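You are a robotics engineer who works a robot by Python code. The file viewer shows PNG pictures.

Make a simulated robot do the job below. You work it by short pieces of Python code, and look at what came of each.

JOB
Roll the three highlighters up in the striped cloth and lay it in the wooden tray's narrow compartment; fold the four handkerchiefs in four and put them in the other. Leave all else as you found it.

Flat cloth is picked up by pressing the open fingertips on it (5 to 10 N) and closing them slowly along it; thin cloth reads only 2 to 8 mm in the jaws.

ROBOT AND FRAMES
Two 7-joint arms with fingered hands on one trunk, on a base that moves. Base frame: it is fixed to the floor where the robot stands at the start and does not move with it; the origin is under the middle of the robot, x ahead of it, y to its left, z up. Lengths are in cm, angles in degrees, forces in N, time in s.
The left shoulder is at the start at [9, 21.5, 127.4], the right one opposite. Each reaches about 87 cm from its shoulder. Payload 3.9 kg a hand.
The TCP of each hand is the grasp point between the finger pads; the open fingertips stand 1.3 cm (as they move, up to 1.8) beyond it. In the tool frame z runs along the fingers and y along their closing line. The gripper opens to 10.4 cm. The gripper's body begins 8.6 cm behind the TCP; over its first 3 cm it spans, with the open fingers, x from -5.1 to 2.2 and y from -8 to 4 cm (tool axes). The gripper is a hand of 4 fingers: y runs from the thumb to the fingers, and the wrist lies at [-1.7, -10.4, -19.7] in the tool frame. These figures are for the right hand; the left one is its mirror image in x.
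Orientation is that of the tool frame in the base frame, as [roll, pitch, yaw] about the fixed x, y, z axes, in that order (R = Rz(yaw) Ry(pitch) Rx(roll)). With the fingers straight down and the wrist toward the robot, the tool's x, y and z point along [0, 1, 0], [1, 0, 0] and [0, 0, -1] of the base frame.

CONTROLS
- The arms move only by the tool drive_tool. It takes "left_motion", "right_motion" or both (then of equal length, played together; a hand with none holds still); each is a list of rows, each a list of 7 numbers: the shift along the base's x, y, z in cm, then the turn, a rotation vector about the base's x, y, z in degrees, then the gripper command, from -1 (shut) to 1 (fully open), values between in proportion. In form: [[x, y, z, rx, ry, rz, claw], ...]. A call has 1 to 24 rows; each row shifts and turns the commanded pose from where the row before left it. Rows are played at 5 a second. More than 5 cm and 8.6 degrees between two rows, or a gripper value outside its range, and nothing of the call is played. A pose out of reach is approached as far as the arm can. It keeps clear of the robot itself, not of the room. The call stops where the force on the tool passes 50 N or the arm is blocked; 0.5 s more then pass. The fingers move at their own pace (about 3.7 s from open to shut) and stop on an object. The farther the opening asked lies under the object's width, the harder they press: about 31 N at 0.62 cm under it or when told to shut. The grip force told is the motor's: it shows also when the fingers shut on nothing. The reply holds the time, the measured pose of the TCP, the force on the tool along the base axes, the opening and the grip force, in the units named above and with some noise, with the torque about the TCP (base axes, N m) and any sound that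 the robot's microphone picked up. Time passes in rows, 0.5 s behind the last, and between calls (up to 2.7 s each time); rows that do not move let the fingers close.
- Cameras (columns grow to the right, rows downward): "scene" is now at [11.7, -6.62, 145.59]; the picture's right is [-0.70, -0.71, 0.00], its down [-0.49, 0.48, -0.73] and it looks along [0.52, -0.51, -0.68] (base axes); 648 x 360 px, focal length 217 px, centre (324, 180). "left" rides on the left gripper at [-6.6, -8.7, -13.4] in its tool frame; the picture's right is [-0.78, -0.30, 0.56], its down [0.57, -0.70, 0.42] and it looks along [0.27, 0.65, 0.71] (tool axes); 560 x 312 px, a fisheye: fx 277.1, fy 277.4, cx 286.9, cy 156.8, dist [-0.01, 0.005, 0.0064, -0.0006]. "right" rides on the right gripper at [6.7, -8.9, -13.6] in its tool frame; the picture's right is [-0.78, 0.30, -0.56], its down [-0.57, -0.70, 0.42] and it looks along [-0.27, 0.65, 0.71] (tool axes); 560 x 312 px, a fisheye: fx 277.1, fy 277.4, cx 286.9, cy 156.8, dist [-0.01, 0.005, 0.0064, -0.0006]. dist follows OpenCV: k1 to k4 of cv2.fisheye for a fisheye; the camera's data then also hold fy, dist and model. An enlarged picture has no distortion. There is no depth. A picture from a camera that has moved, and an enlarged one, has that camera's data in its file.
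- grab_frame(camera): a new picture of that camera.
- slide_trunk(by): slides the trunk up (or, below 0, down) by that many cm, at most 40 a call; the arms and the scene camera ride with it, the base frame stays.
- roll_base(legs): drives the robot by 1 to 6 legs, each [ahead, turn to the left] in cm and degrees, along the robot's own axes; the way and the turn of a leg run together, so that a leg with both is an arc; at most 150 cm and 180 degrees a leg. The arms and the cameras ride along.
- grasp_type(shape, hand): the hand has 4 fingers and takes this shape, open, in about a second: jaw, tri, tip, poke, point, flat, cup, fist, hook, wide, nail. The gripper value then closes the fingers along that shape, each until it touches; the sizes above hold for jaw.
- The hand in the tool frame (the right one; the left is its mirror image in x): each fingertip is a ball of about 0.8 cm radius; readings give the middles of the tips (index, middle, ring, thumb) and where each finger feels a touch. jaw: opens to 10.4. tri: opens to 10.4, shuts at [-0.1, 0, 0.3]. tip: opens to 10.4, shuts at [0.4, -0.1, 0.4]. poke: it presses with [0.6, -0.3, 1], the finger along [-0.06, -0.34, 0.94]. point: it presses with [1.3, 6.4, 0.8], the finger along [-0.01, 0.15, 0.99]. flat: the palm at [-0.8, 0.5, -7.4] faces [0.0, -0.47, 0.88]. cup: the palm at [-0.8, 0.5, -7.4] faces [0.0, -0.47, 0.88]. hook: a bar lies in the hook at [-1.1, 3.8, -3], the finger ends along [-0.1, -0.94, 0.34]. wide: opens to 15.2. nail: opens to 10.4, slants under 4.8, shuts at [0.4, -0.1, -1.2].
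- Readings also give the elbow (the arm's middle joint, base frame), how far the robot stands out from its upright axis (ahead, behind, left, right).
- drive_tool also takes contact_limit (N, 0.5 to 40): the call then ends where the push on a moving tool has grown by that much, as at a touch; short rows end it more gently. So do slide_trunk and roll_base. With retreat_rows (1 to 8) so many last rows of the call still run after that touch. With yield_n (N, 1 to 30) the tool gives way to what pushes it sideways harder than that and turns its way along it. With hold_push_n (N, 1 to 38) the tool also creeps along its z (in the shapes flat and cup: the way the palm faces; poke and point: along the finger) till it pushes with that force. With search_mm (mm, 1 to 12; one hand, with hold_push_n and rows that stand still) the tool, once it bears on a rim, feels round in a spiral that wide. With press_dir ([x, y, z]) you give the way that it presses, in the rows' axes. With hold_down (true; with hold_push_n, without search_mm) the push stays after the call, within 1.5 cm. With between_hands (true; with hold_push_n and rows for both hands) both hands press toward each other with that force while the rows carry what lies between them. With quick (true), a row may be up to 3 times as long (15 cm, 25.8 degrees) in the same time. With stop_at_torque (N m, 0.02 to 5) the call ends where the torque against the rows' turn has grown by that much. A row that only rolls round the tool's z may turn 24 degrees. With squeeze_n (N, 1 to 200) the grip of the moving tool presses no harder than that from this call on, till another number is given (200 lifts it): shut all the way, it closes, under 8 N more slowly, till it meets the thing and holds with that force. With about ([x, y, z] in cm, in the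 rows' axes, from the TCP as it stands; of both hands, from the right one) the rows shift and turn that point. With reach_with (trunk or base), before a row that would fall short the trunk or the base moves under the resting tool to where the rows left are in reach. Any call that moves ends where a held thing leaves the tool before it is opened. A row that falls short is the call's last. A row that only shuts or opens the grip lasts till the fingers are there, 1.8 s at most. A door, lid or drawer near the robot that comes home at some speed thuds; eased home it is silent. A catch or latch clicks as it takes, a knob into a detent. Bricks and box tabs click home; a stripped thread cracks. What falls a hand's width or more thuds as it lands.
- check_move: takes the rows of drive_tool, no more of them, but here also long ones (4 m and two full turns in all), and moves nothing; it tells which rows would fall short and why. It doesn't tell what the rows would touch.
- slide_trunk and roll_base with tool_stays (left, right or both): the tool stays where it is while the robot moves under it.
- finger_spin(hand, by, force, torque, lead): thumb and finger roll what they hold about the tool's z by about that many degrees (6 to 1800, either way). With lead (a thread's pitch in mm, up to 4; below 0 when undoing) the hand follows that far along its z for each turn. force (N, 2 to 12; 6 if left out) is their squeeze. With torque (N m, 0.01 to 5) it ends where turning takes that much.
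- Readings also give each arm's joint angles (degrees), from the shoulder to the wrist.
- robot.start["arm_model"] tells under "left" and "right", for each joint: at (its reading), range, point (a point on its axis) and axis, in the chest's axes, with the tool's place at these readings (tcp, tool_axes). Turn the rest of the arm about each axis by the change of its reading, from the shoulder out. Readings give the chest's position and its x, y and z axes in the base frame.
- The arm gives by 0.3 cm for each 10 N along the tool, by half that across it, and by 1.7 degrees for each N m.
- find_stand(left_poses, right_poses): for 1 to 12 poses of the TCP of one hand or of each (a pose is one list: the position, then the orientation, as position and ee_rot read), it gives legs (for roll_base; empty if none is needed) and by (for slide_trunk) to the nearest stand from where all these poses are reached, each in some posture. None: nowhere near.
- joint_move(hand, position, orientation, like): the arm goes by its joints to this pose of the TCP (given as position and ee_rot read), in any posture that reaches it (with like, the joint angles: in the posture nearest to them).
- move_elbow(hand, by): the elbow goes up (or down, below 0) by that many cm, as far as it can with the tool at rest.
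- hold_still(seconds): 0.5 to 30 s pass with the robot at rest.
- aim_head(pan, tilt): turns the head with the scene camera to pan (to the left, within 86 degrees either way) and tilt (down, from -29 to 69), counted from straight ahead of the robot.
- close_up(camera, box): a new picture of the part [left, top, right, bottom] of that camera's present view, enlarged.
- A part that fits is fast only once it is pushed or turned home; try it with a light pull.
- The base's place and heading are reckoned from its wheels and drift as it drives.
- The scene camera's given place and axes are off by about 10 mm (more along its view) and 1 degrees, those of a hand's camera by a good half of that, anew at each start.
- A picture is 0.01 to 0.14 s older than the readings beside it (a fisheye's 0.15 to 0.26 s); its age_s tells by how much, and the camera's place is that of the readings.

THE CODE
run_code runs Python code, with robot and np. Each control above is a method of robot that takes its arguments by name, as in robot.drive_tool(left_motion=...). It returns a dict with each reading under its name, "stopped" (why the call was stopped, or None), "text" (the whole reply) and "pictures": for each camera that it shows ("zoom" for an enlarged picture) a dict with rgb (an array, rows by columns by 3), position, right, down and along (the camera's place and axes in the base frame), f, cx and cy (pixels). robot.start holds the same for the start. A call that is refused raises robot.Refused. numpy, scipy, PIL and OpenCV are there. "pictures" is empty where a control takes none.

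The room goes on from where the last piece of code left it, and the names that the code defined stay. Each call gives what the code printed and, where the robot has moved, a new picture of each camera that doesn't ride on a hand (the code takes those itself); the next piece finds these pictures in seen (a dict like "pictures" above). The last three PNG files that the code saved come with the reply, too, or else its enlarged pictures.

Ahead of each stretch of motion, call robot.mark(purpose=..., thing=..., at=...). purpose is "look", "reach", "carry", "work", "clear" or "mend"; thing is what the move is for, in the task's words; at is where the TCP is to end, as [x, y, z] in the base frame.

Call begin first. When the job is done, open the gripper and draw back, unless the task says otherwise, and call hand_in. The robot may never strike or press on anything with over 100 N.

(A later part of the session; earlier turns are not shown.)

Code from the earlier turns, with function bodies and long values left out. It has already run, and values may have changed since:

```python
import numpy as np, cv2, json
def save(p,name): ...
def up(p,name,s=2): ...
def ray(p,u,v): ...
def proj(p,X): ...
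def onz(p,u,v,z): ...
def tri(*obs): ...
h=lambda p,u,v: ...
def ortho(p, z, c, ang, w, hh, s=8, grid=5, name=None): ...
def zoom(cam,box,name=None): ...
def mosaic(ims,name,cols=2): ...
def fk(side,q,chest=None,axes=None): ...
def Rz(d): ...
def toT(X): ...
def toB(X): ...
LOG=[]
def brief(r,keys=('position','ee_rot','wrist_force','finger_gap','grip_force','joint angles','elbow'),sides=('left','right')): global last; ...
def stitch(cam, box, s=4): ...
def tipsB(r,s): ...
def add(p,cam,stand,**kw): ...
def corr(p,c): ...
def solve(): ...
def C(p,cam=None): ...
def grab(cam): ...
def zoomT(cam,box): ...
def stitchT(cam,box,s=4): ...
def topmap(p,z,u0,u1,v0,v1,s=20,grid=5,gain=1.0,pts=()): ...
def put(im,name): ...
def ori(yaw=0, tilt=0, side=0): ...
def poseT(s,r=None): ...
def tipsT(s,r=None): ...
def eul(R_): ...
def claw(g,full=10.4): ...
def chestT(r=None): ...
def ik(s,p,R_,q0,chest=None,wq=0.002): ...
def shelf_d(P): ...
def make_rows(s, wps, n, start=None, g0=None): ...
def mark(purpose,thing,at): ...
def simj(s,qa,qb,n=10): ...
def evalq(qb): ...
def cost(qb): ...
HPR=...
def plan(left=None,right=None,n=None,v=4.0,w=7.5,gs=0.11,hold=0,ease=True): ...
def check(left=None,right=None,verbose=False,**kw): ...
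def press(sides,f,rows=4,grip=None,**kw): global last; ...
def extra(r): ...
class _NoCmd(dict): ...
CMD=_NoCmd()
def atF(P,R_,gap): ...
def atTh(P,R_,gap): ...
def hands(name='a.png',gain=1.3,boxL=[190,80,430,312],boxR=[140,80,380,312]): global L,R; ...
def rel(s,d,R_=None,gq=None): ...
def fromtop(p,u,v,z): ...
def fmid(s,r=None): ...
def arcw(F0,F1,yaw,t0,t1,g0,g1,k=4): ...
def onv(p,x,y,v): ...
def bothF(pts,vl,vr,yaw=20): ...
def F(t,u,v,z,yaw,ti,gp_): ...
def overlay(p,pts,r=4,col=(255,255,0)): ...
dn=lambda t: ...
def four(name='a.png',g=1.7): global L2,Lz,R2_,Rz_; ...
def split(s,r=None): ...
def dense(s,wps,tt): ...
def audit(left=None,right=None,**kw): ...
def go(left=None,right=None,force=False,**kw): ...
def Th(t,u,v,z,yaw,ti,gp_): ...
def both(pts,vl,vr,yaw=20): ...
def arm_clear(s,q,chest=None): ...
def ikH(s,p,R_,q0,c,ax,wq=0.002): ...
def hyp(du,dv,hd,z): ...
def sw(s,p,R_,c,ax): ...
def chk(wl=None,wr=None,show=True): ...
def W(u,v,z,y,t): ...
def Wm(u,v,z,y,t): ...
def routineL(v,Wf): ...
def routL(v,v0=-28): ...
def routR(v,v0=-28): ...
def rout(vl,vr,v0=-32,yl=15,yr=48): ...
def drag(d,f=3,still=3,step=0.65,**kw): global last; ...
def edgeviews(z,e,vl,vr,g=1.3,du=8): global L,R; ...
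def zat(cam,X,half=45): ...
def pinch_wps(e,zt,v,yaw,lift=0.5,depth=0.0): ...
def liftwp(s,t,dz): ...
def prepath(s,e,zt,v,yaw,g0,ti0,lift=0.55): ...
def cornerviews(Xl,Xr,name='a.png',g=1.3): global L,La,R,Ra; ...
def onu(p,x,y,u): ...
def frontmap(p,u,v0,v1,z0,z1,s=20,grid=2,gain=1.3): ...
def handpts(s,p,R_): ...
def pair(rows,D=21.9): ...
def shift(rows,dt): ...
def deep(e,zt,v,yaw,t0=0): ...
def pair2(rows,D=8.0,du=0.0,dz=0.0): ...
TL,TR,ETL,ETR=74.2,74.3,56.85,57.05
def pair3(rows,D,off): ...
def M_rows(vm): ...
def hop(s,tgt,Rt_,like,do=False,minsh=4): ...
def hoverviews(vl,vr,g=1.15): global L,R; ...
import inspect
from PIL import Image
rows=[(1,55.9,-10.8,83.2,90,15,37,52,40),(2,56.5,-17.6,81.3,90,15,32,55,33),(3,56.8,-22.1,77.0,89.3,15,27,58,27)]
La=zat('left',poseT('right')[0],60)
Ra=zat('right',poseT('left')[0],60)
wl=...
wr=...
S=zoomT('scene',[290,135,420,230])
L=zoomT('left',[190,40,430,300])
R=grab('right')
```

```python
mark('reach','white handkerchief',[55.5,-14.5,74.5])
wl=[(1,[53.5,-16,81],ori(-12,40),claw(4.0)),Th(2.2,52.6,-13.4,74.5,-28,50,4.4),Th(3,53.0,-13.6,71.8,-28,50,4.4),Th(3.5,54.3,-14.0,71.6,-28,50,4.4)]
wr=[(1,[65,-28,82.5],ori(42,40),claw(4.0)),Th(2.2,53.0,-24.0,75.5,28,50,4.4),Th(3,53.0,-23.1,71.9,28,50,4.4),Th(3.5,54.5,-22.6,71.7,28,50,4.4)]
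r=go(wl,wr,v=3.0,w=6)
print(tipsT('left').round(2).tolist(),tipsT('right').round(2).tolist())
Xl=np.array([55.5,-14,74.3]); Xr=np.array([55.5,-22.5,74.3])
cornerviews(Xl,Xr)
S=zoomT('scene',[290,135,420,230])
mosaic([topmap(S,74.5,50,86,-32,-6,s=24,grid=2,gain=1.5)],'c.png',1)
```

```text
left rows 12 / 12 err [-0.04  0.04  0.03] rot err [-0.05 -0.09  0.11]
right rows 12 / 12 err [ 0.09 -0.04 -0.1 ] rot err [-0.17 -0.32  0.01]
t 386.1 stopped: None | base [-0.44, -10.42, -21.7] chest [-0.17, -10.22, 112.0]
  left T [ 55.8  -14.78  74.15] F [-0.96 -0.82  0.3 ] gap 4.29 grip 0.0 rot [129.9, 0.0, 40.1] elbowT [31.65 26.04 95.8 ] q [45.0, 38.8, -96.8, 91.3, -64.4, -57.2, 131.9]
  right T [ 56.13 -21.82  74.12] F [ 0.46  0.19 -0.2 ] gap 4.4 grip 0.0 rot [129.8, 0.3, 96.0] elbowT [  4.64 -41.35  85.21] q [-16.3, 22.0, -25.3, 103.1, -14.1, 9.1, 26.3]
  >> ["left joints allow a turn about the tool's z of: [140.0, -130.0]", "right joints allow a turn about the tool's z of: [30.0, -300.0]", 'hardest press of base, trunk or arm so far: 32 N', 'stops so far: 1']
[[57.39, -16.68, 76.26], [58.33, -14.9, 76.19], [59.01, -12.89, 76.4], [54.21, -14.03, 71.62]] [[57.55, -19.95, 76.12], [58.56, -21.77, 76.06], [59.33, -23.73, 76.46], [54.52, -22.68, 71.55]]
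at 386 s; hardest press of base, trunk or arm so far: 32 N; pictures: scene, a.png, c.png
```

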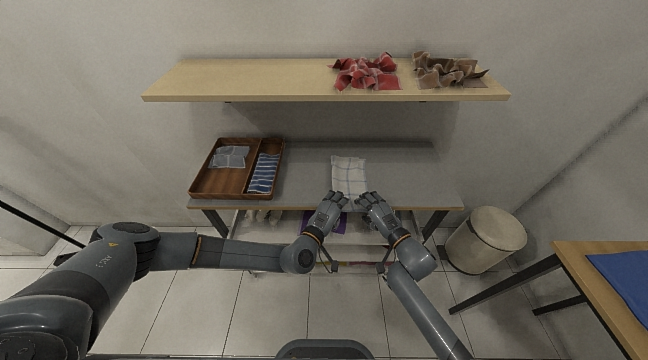

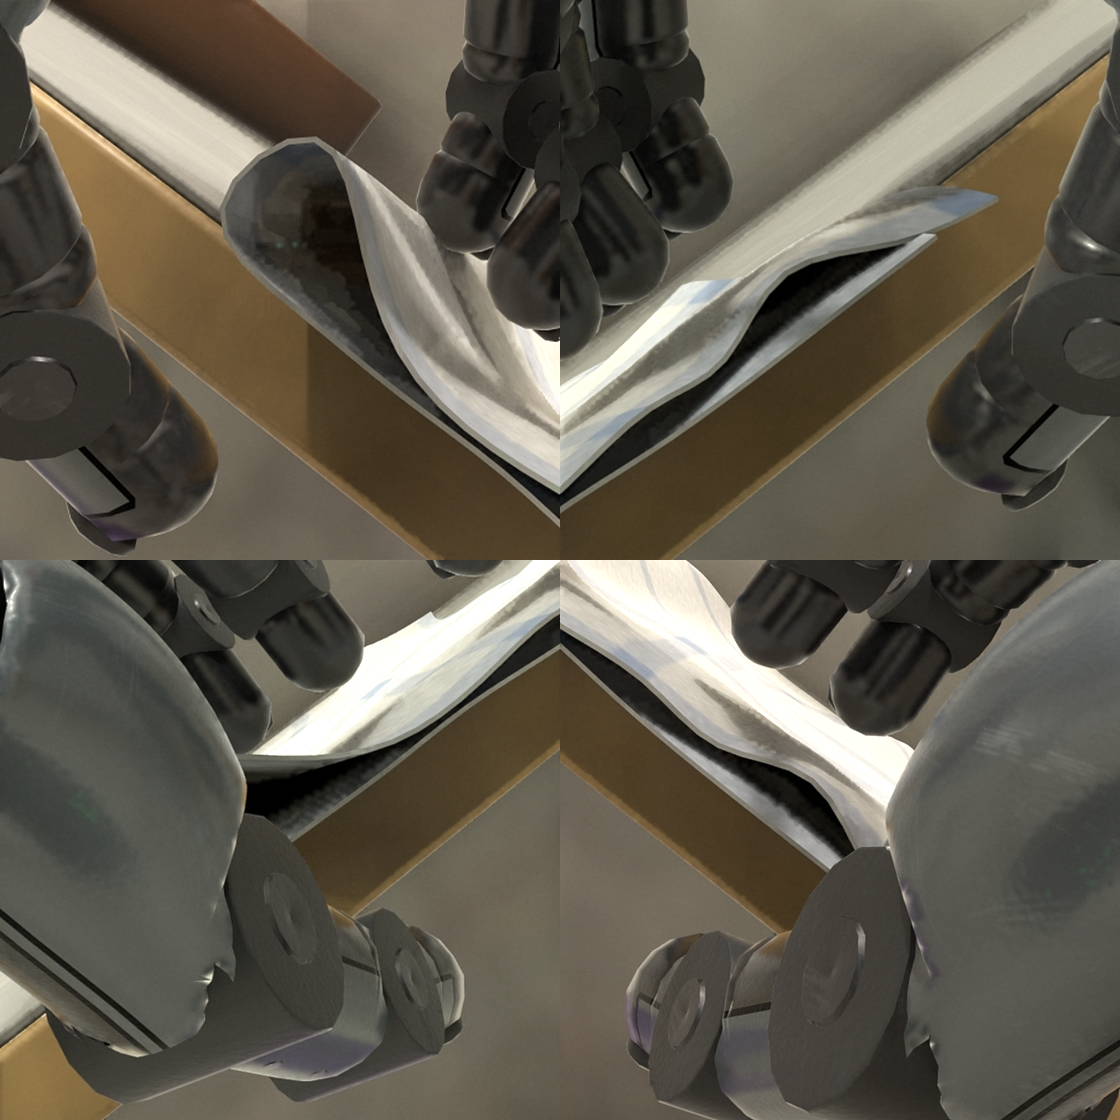

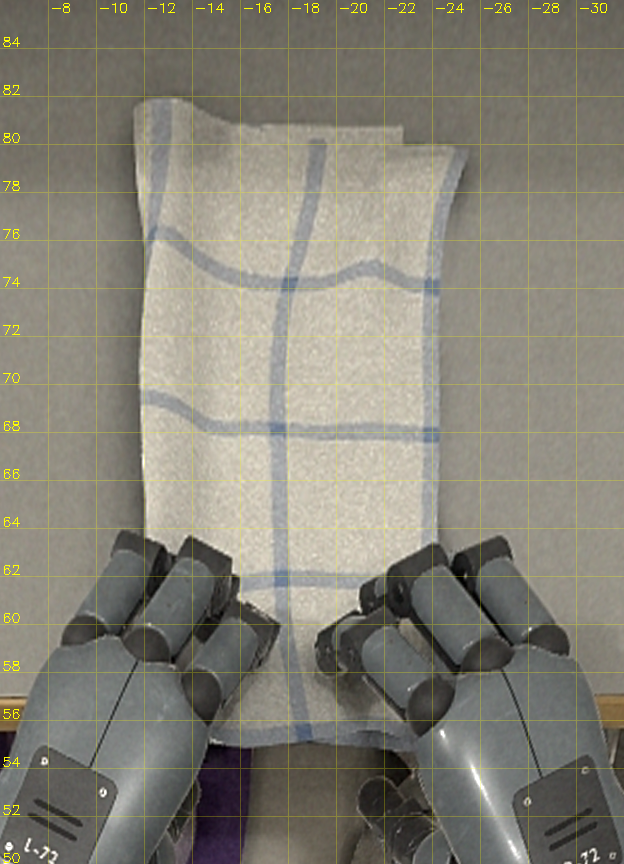

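```python
print(Ra['rgb'].shape)
k=Ra['rgb'].shape[0]/560
def onu(p,x,y,u):
    a=onz(p,x,y,0.); b=onz(p,x,y,60.); 
    d=b-a; return a+d*(u-a[0])/d[0]
for nm,p,xy in [('loop left',Ra,(222,205)),('loop top',Ra,(300,138)),('lower hem L',Ra,(330,335)),('thumbL',Ra,(160,465)),('lower corner',La,(375,238)),('upper corner',La,(437,200)),('lower hem R',La,(250,340)),('upper ridge',La,(250,265)),('thumbR',La,(425,435))]:
    print(nm,[onu(p,xy[0]*k,xy[1]*k,u).round(2).tolist() for u in (54.3,55.0,55.6)])
```

```text
(560, 560, 3)
loop left [[54.3, -13.16, 74.64], [55.0, -12.69, 74.58], [55.6, -12.28, 74.52]]
loop top [[54.3, -13.45, 75.78], [55.0, -12.99, 75.77], [55.6, -12.59, 75.76]]
lower hem L [[54.3, -15.21, 74.21], [55.0, -14.83, 74.12], [55.6, -14.5, 74.05]]
thumbL [[54.3, -14.47, 71.92], [55.0, -14.06, 71.73], [55.6, -13.71, 71.56]]
lower corner [[54.3, -23.56, 74.09], [55.0, -24.05, 74.01], [55.6, -24.47, 73.94]]
upper corner [[54.3, -24.62, 74.0], [55.0, -25.16, 73.91], [55.6, -25.62, 73.83]]
lower hem R [[54.3, -21.29, 74.02], [55.0, -21.69, 73.94], [55.6, -22.02, 73.86]]
upper ridge [[54.3, -21.91, 74.77], [55.0, -22.33, 74.72], [55.6, -22.69, 74.67]]
thumbR [[54.3, -22.47, 71.73], [55.0, -22.91, 71.55], [55.6, -23.29, 71.39]]
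at 386 s; hardest press of base, trunk or arm so far: 32 N; pictures: none, as the robot has not moved
```

```python
def pinch2(e,zt,v,yaw):
    return [Th(.8,e-1.15,v,zt-2.3,yaw,49,4.0),Th(1.7,e-1.1,v,zt-1.3,yaw,46,2.6),Th(2.7,e-1.1,v,zt-0.3,yaw,44,1.4),Th(3.7,e-1.15,v,zt+0.45,yaw,42,0)]
r=go(pinch2(ETL,TL,-14.2,-28),pinch2(ETR,TR,-22.55,28),n=14,hold=2,squeeze_n=15)
print(tipsT('left').round(2).tolist(),tipsT('right').round(2).tolist())
cornerviews(poseT('left')[0],poseT('right')[0])
```

```text
left rows 16 / 16 err [-0.02 -0.08 -0.04] rot err [-0.18  0.09  0.01]
right rows 16 / 16 err [0.03 0.07 0.14] rot err [ 0.59 -0.25 -0.2 ]
t 389.7 stopped: None | base [-0.44, -10.42, -21.6] chest [-0.18, -10.24, 111.93]
  left T [ 56.07 -14.49  75.39] F [-0.86 -2.4   0.1 ] gap 0.96 grip 6.9 rot [138.0, 0.2, 40.0] elbowT [32.25 27.25 97.6 ] q [47.8, 42.4, -95.9, 99.0, -51.3, -52.8, 122.4]
  right T [ 56.33 -22.27  75.67] F [1.78 2.01 2.  ] gap 0.0 grip 14.7 rot [137.5, -0.4, 95.8] elbowT [  6.17 -45.42  86.61] q [-13.4, 30.8, -28.3, 110.5, -12.0, -4.6, 32.9]
  >> ['left_mean force: [-1.3, -1.15, 0.17]', 'right_mean force: [1.54, 0.5, 0.99]', "left joints allow a turn about the tool's z of: [130.0, -130.0]", "right joints allow a turn about the tool's z of: [30.0, -310.0]", 'hardest press of base, trunk or arm so far: 32 N', 'stops so far: 1']
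[[56.5, -15.61, 75.9], [57.55, -14.06, 75.94], [58.14, -12.23, 75.93], [55.62, -14.4, 74.89]] [[56.56, -21.35, 75.56], [57.44, -22.92, 75.55], [57.68, -24.81, 75.76], [56.05, -22.45, 74.78]]
at 390 s; hardest press of base, trunk or arm so far: 32 N; pictures: scene, a.png
```

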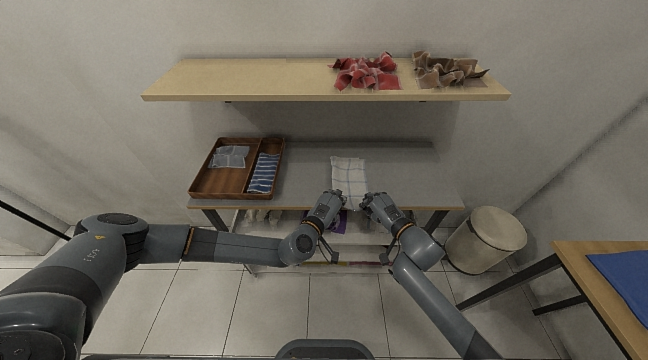

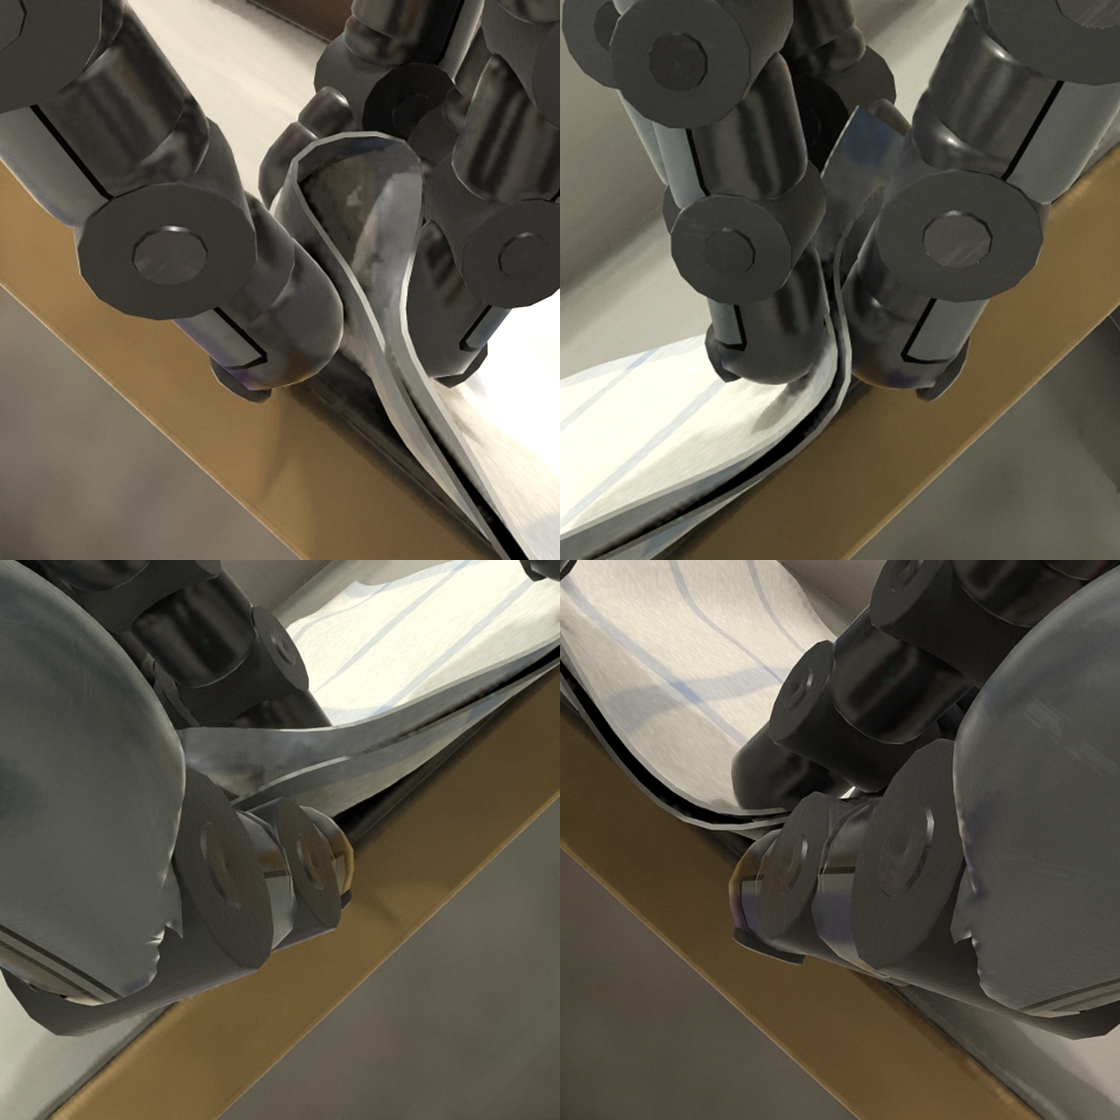

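```python
mark('carry','white handkerchief',[55.5,0,101])
wl,wr=pair2([(1,56.6,-14.4,81,-28,28,42),(2,57,-12.5,91,-27,30,42),(3,55.5,-4,101,-25,32,42)],D=7.6,du=0.2,dz=0.15)
r=go(wl,wr,v=2.6)
S=zoomT('scene',[250,90,380,220])
Ra=zat('right',poseT('left')[0]); La=zat('left',poseT('right')[0])
L=zoomT('left',[250,100,470,312]); R=zoomT('right',[100,100,320,312])
mosaic([np.clip(x['rgb']*1.3,0,255).astype(np.uint8) for x in (Ra,La,L,R)],'a.png'); Image.fromarray(S['rgb']).save('b.png')
```

```text
left rows 13 / 13 err [-0.04  0.03  0.02] rot err [ 0.22  0.01 -0.19]
right rows 13 / 13 err [-0.09 -0.06 -0.17] rot err [-0.35  0.37  0.01]
t 392.8 stopped: None | base [-0.44, -10.42, -21.6] chest [-0.15, -10.25, 112.06]
  left T [ 55.46  -3.97 101.02] F [-0.88 -2.62 -0.2 ] gap 0.81 grip 6.8 rot [138.1, -0.2, 42.8] elbowT [ 25.46  38.42 114.51] q [62.3, 83.2, -81.9, 141.6, -17.7, -48.0, 104.9]
  right T [ 55.61 -11.66 100.98] F [0.9  1.77 0.  ] gap 0.0 grip 14.8 rot [138.5, 0.1, 100.0] elbowT [ 22.41 -49.81  92.2 ] q [19.1, 43.7, -37.4, 139.5, 2.4, -51.1, 45.2]
  >> ["left joints allow a turn about the tool's z of: [340.0, -90.0]", "right joints allow a turn about the tool's z of: [80.0, -50.0]", 'hardest press of base, trunk or arm so far: 32 N', 'stops so far: 1']
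at 394 s; hardest press of base, trunk or arm so far: 32 N; pictures: scene, a.png, b.png
```

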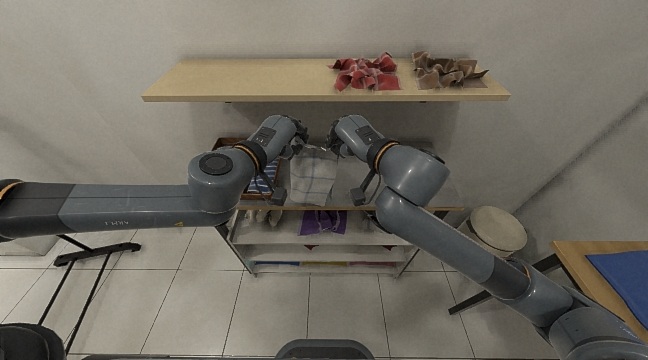

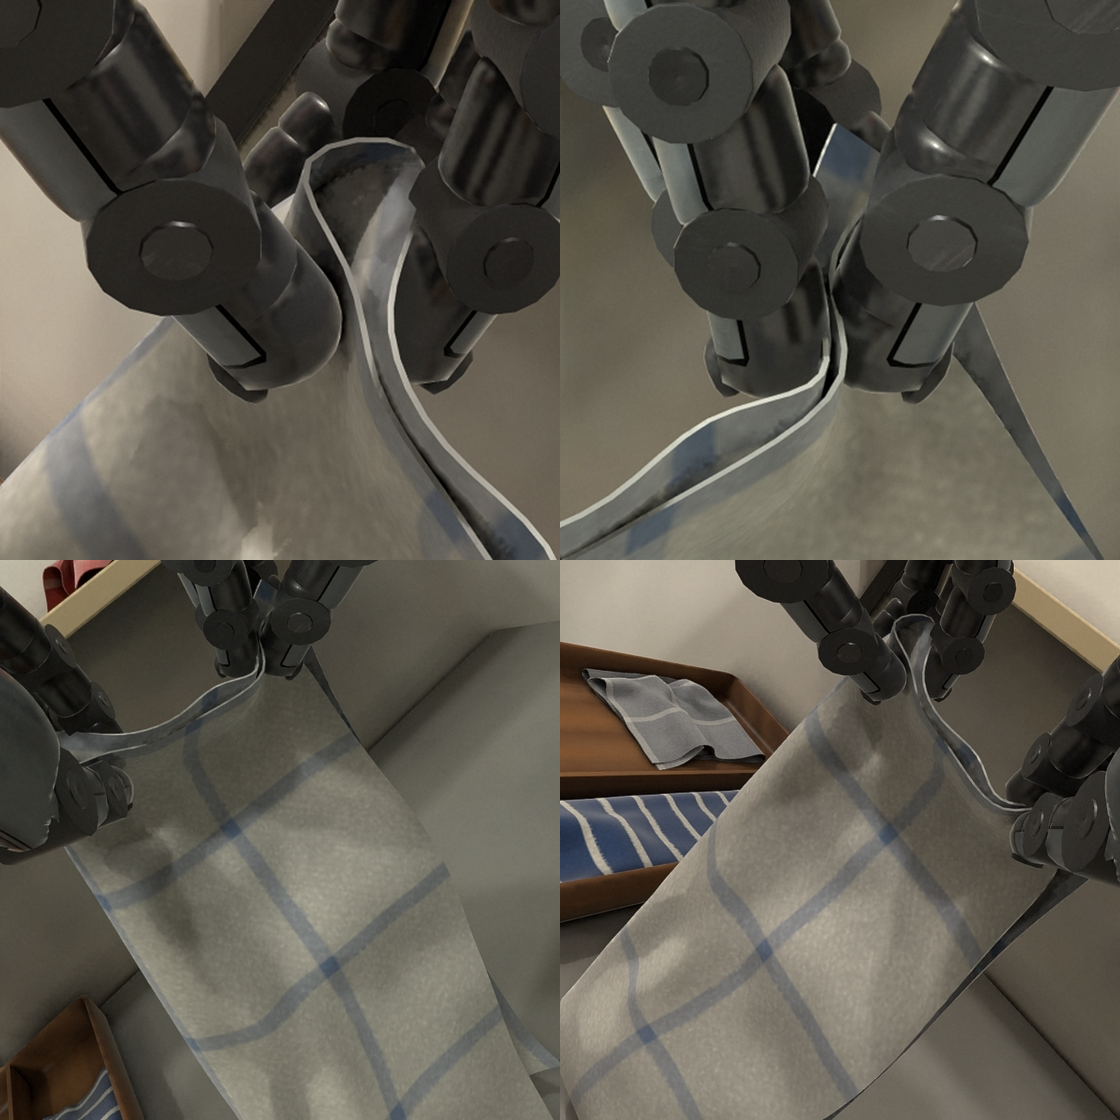

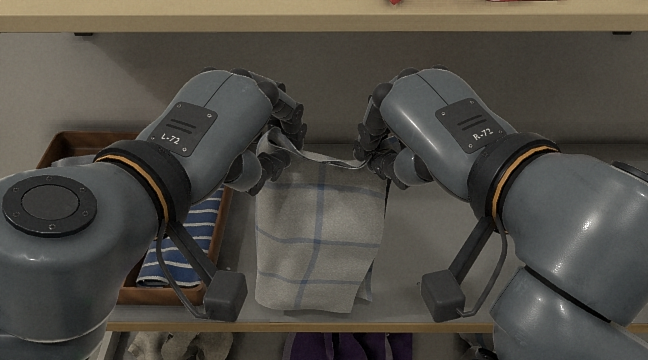

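```python
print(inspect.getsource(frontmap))
Lf=grab('left'); Rf=grab('right')
mosaic([frontmap(S,56.3,6,-20,72,104,s=20),frontmap(Lf,56.3,6,-20,72,104,s=20),frontmap(Rf,56.3,6,-20,72,104,s=20)],'a.png',3)
```

```text
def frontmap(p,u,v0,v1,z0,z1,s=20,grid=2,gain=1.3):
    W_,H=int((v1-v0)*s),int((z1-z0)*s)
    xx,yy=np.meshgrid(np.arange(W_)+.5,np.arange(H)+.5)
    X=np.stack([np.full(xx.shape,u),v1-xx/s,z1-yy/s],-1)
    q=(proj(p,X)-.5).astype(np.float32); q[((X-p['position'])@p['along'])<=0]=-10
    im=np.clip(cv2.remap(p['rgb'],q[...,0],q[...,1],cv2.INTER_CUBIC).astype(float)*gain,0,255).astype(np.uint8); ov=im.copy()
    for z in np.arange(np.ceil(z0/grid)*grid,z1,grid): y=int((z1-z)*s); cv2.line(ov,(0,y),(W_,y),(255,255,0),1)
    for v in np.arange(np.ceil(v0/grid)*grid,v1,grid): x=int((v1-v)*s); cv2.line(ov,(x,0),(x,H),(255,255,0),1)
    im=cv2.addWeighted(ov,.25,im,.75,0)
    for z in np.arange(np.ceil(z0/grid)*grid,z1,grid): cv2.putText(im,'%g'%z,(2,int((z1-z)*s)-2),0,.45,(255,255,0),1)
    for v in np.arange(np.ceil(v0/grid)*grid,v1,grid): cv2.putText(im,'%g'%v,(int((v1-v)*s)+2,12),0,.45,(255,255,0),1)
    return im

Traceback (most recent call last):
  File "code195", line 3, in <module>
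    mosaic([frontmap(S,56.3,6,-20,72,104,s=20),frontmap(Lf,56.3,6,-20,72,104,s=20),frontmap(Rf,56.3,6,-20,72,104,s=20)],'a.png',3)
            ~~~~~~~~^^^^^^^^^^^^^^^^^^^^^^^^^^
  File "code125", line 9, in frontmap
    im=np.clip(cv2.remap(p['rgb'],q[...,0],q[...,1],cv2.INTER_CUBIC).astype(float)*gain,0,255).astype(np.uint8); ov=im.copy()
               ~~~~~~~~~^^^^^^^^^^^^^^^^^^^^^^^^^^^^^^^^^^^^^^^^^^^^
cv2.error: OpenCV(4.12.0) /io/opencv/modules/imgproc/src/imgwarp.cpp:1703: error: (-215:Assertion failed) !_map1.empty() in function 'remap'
at 395 s; hardest press of base, trunk or arm so far: 32 N; pictures: none, as the robot has not moved
```

```python
mosaic([frontmap(p,56.3,-18,6,72,104,s=18) for p in (S,Lf,Rf)],'a.png',3)
```

```text
at 395 s; hardest press of base, trunk or arm so far: 32 N; pictures: a.png
```

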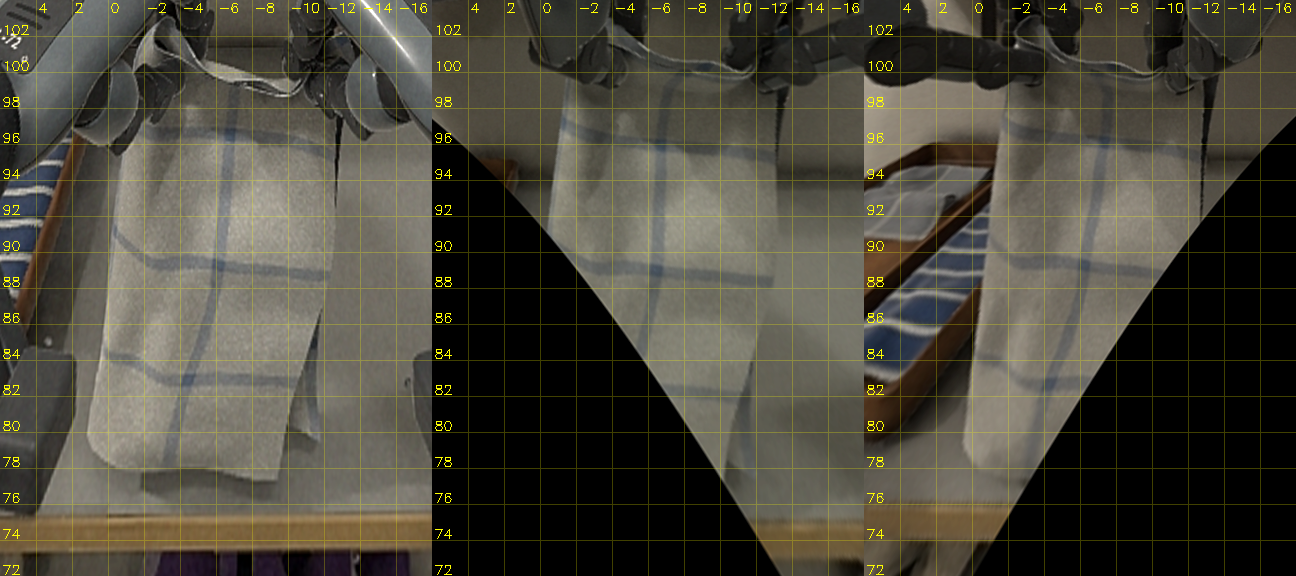

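```python
mark('carry','white handkerchief',[55.3,30.4,99])
wl,wr=pair3([(1,54.9,8,102.5,0,-22,37,42),(2,54.9,24.5,102,0,-18,41,42),(2.5,55.0,26.4,99,0,-18,41,42)],7.6,1.0)
r=go(wl,wr,v=2.8)
S=zoomT('scene',[130,100,290,240]); Lf=grab('left'); Rf=grab('right')
mosaic([frontmap(p,55.8,16,40,70,102,s=18) for p in (S,Lf,Rf)],'a.png',3); Image.fromarray(S['rgb']).save('b.png')
```

```text
left rows 14 / 14 err [ 0.13 -0.    0.01] rot err [-0.35 -0.1   0.11]
right rows 14 / 14 err [0.03 0.02 0.06] rot err [-0.02 -0.28  0.01]
t 398.9 stopped: None | base [-0.44, -10.42, -21.7] chest [-0.16, -10.25, 112.0]
  left T [55.13 30.2  98.51] F [-1.51 -2.66  0.4 ] gap 0.67 grip 6.8 rot [137.8, 0.3, 50.1] elbowT [  1.2   39.96 107.21] q [-41.9, 73.2, 23.1, 117.0, -16.3, 10.1, 88.8]
  right T [55.03 22.62 99.56] F [ 1.05  1.93 -0.3 ] gap 0.0 grip 15.3 rot [137.8, 0.2, 109.0] elbowT [ 37.06 -25.79  98.51] q [61.4, 3.0, -69.7, 90.1, -12.3, -54.1, 72.4]
  >> ["left joints allow a turn about the tool's z of: [300.0, -150.0]", "right joints allow a turn about the tool's z of: [30.0, -100.0]", 'hardest press of base, trunk or arm so far: 32 N', 'stops so far: 1']
at 399 s; hardest press of base, trunk or arm so far: 32 N; pictures: scene, a.png, b.png
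```

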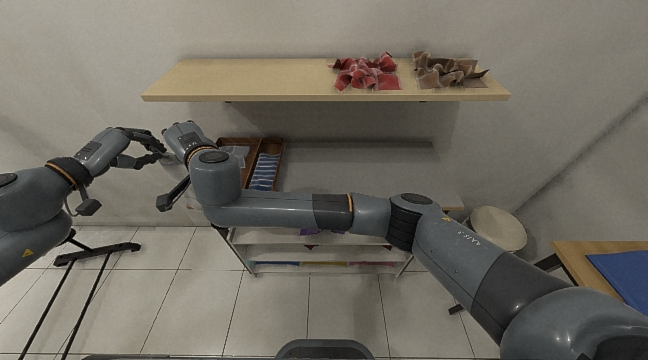

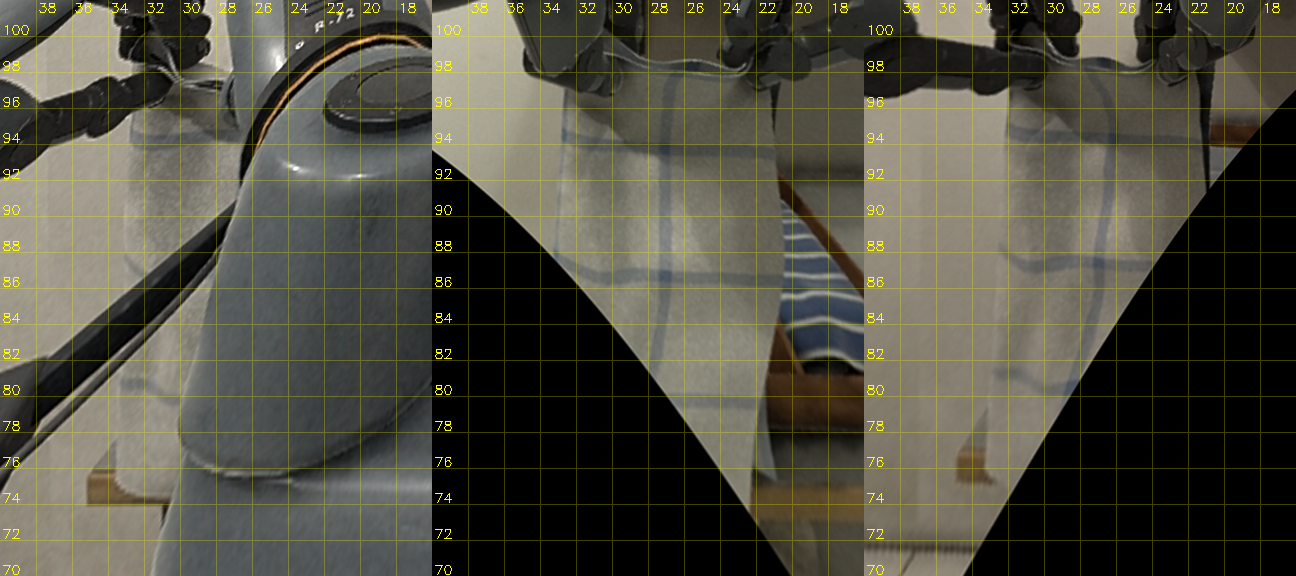

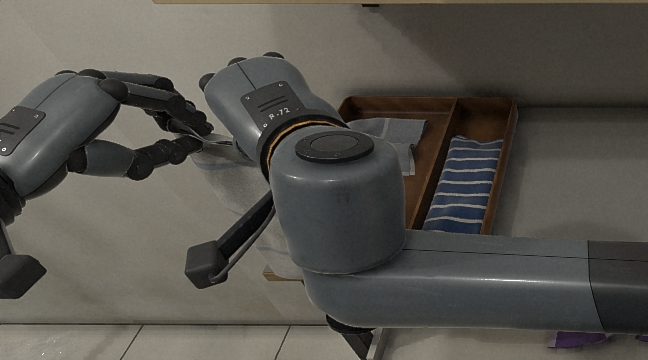

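```python
mark('carry','white handkerchief',[66,30,86.5])
wl,wr=pair3([(1,54.7,26.3,94,0,-18,41,42),(2,59.5,26.2,89,25,-18,41,42),(3,66,26.2,87,55,-18,41,42)],7.6,1.0)
r=go(wl,wr,v=2.4)
S=zoomT('scene',[130,100,290,240]); Lf=grab('left'); Rf=grab('right')
mosaic([Lf['rgb'],Rf['rgb']],'a.png'); Image.fromarray(S['rgb']).save('b.png')
print([ (x['text'] if False else None) for x in []])
for x in LOG[-60:]:
    pass
```

```text
left rows 10 / 10 err [-0.01  0.02 -0.04] rot err [ 0.1  -0.03  0.41]
right rows 10 / 10 err [-0.   -0.03  0.01] rot err [0.09 0.21 0.01]
t 402.2 stopped: None | base [-0.44, -10.42, -21.7] chest [-0.16, -10.22, 112.01]
  left T [65.58 30.02 86.67] F [-0.87 -0.78  0.3 ] gap 0.3 grip 6.6 rot [138.0, -0.1, 50.4] elbowT [11.7  38.07 97.69] q [-4.6, 61.9, -11.6, 92.5, -18.4, 11.1, 76.4]
  right T [66.41 22.37 87.3 ] F [0.43 0.28 0.2 ] gap 0.0 grip 14.7 rot [138.1, -0.2, 109.0] elbowT [ 36.24 -23.22  98.49] q [62.4, -2.0, -74.7, 52.6, -31.7, -25.3, 99.0]
  >> ["left joints allow a turn about the tool's z of: [290.0, -180.0]", "right joints allow a turn about the tool's z of: [30.0, -70.0]", 'hardest press of base, trunk or arm so far: 32 N', 'stops so far: 1']
[]
at 403 s; hardest press of base, trunk or arm so far: 32 N; pictures: scene, a.png, b.png
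```

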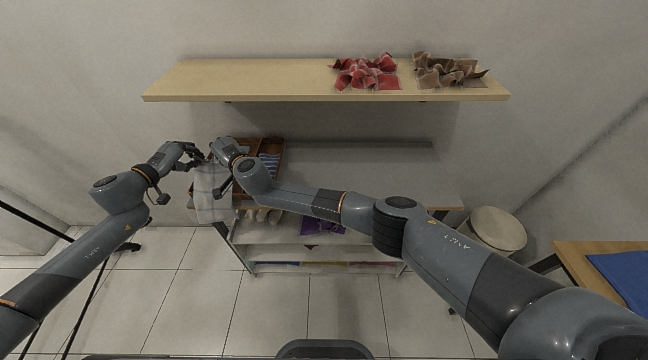

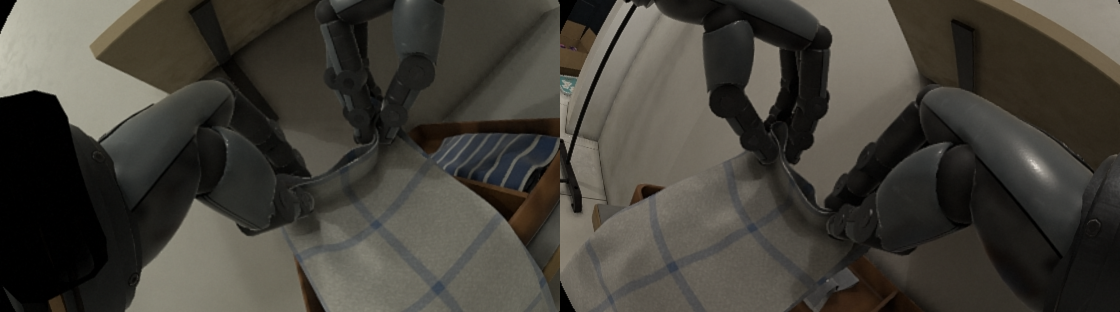

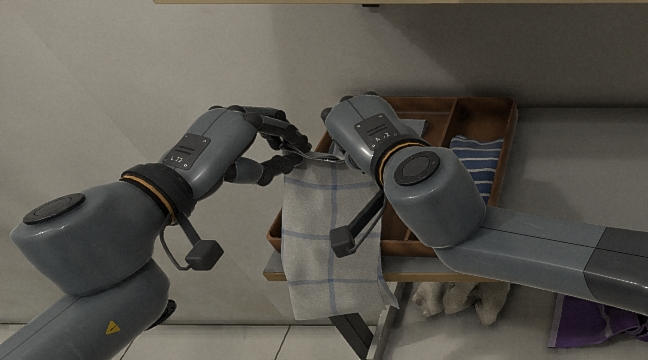

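```python
mark('carry','white handkerchief',[84,30,90])
wl,wr=pair3([(1,67.0,26.2,90.3,35,-18,41,46)],7.6,1.0)
r=go(wl,wr,v=2.0)
# clearance after the drive
for s in ('left','right'):
    p,R_=poseT(s); H=handpts(s,p+[17,0,0],R_); print(s,(shelf_d(H)-HPR[:,3]).min())
    c,ax=chestT(); q=np.array(last[s+'_joint angles']); _,_,pts,_=fk(s,q,c+[17,0,0],ax); print(np.array(pts).round(0).tolist())
```

```text
left rows 3 / 3 err [-0.02  0.01  0.02] rot err [-0.03  0.22 -0.49]
right rows 3 / 3 err [-0.01  0.13 -0.03] rot err [-0.2   0.23  0.01]
t 404.2 stopped: None | base [-0.44, -10.42, -21.7] chest [-0.15, -10.22, 112.03]
  left T [66.7  30.01 89.91] F [-0.67 -0.49 -0.2 ] gap 0.3 grip 6.5 rot [134.2, 0.1, 49.5] elbowT [12.4  37.92 97.6 ] q [-3.0, 61.4, -9.5, 92.3, -17.5, 13.0, 76.1]
  right T [67.28 22.53 90.68] F [ 0.87  0.24 -0.5 ] gap 0.0 grip 15.0 rot [134.3, 0.0, 109.0] elbowT [ 37.19 -23.71  99.92] q [65.5, -0.3, -75.1, 53.8, -35.2, -25.9, 104.6]
  >> ["left joints allow a turn about the tool's z of: [290.0, -180.0]", "right joints allow a turn about the tool's z of: [30.0, -70.0]", 'hardest press of base, trunk or arm so far: 32 N', 'stops so far: 1']
left 5.421504513195515
[[28.0, 6.0, 112.0], [28.0, 13.0, 112.0], [27.0, 20.0, 108.0], [29.0, 38.0, 98.0], [40.0, 40.0, 94.0], [64.0, 38.0, 96.0], [69.0, 37.0, 95.0]]
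right 4.104423307528035
[[28.0, -25.0, 112.0], [30.0, -31.0, 113.0], [37.0, -30.0, 109.0], [54.0, -24.0, 100.0], [61.0, -15.0, 96.0], [69.0, 7.0, 97.0], [73.0, 11.0, 96.0]]
at 404 s; hardest press of base, trunk or arm so far: 32 N; pictures: scene
```

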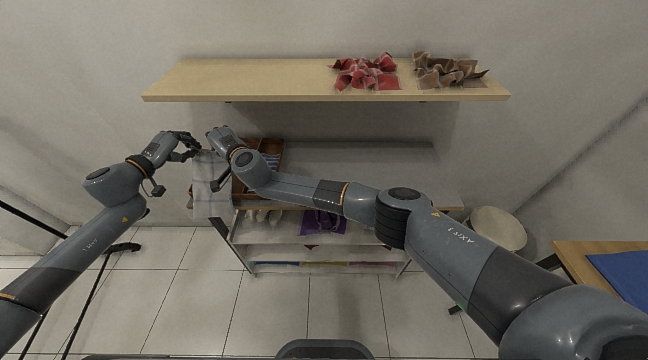

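```python
c,ax=chestT()
cl=[[arm_clear(s,np.array(last[s+'_joint angles']),c+[d,0,0])[0] for d in (0,6,12,17)] for s in ('left','right')]; print(np.round(cl,1))
assert np.min(cl)>1.0
r=robot.roll_base(legs=[[17,0]]); brief(r); CMD.clear(); extra(r)
S=zoomT('scene',[130,120,300,265]); Lf=grab('left'); Rf=grab('right')
Ra=zat('right',poseT('left')[0]); La=zat('left',poseT('right')[0])
mosaic([np.clip(x['rgb']*1.5,0,255).astype(np.uint8) for x in (Ra,La,Lf,Rf)],'a.png'); Image.fromarray(S['rgb']).save('b.png')
mosaic([topmap(p,74.8,56,92,12,40,s=16,grid=2,gain=1.6) for p in (S,Lf,Rf)],'c.png',3)
```

```text
[[18.  12.6  7.8  4.9]
 [13.   7.8  3.8  3. ]]
t 406.4 stopped: None | base [15.45, -16.7, -21.8] chest [15.59, -16.59, 112.03]
  left T [83.63 30.1  89.98] F [-0.93 -0.37  0.2 ] gap 0.3 grip 6.5 rot [134.1, 0.1, 49.5] elbowT [29.33 37.95 97.59] q [-3.0, 61.4, -9.5, 92.3, -17.5, 13.0, 76.1]
  right T [84.25 22.57 90.74] F [ 0.7   0.39 -0.4 ] gap 0.0 grip 14.7 rot [134.2, 0.1, 109.0] elbowT [ 54.28 -23.59  99.9 ] q [65.5, -0.2, -75.1, 53.8, -35.2, -25.9, 104.6]
  >> ['hardest press of base, trunk or arm so far: 32 N', 'stops so far: 1']
at 406 s; hardest press of base, trunk or arm so far: 32 N; pictures: scene, a.png, b.png, c.png
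```

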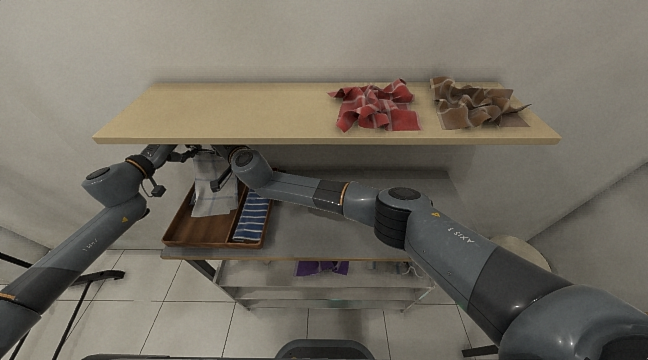

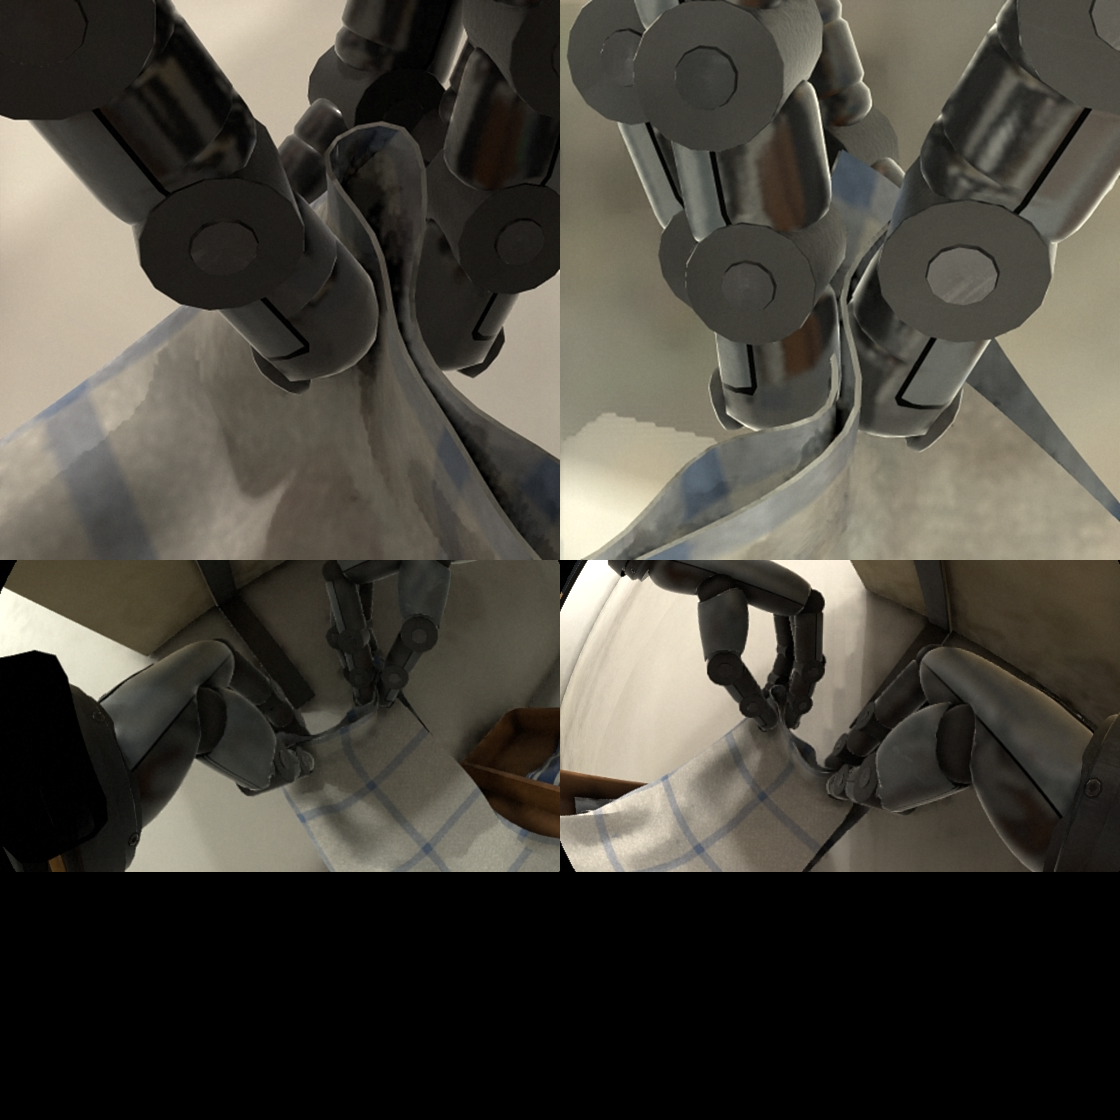

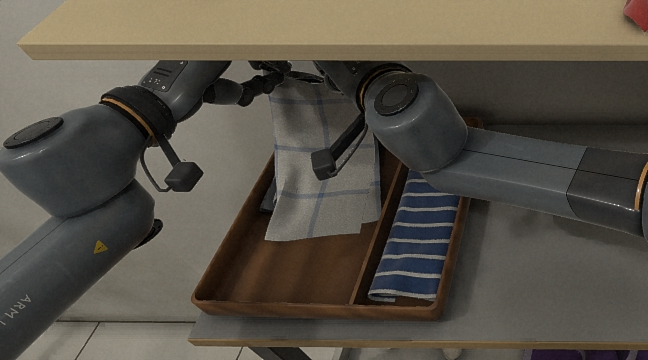

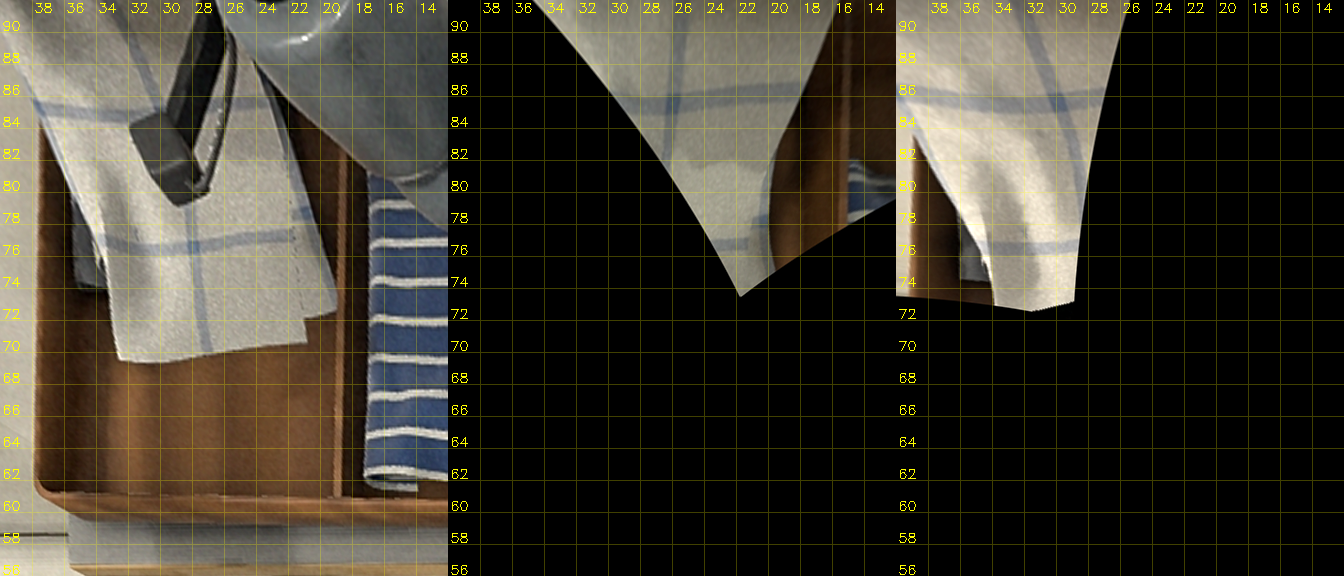

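```python
mark('work','white handkerchief',[86.2,30,91.3])
wl,wr=pair3([(1,86.3,26.4,91.5,15,-18,41,46)],7.6,0.6)
r=go(wl,wr,v=1.2)
S=zoomT('scene',[150,140,300,255]); Lf=grab('left'); Rf=grab('right')
Image.fromarray(S['rgb']).save('b.png')
mosaic([topmap(p,75.2,56,92,12,40,s=16,grid=2,gain=1.6) for p in (S,Lf,Rf)],'c.png',3)
```

```text
left rows 4 / 4 err [ 0.1  -0.02 -0.11] rot err [-0.06  0.13  0.01]
right rows 4 / 4 err [ 0.08 -0.01 -0.1 ] rot err [-0.2   0.23  0.01]
t 407.5 stopped: None | base [15.45, -16.7, -21.8] chest [15.68, -16.63, 112.05]
  left T [86.32 30.18 91.1 ] F [-0.94 -1.14  0.1 ] gap 0.3 grip 6.7 rot [134.1, 0.1, 50.0] elbowT [31.84 38.11 98.4 ] q [3.4, 62.8, -13.7, 88.5, -16.6, 12.3, 77.7]
  right T [86.45 22.59 91.69] F [ 0.74  0.84 -0.7 ] gap 0.0 grip 15.2 rot [134.3, 0.0, 109.0] elbowT [ 54.89 -22.68 101.68] q [69.7, -0.9, -76.9, 48.1, -35.6, -22.6, 110.4]
  >> ["left joints allow a turn about the tool's z of: [290.0, -180.0]", "right joints allow a turn about the tool's z of: [30.0, -10.0]", 'hardest press of base, trunk or arm so far: 32 N', 'stops so far: 1']
at 408 s; hardest press of base, trunk or arm so far: 32 N; pictures: scene, b.png, c.png
```

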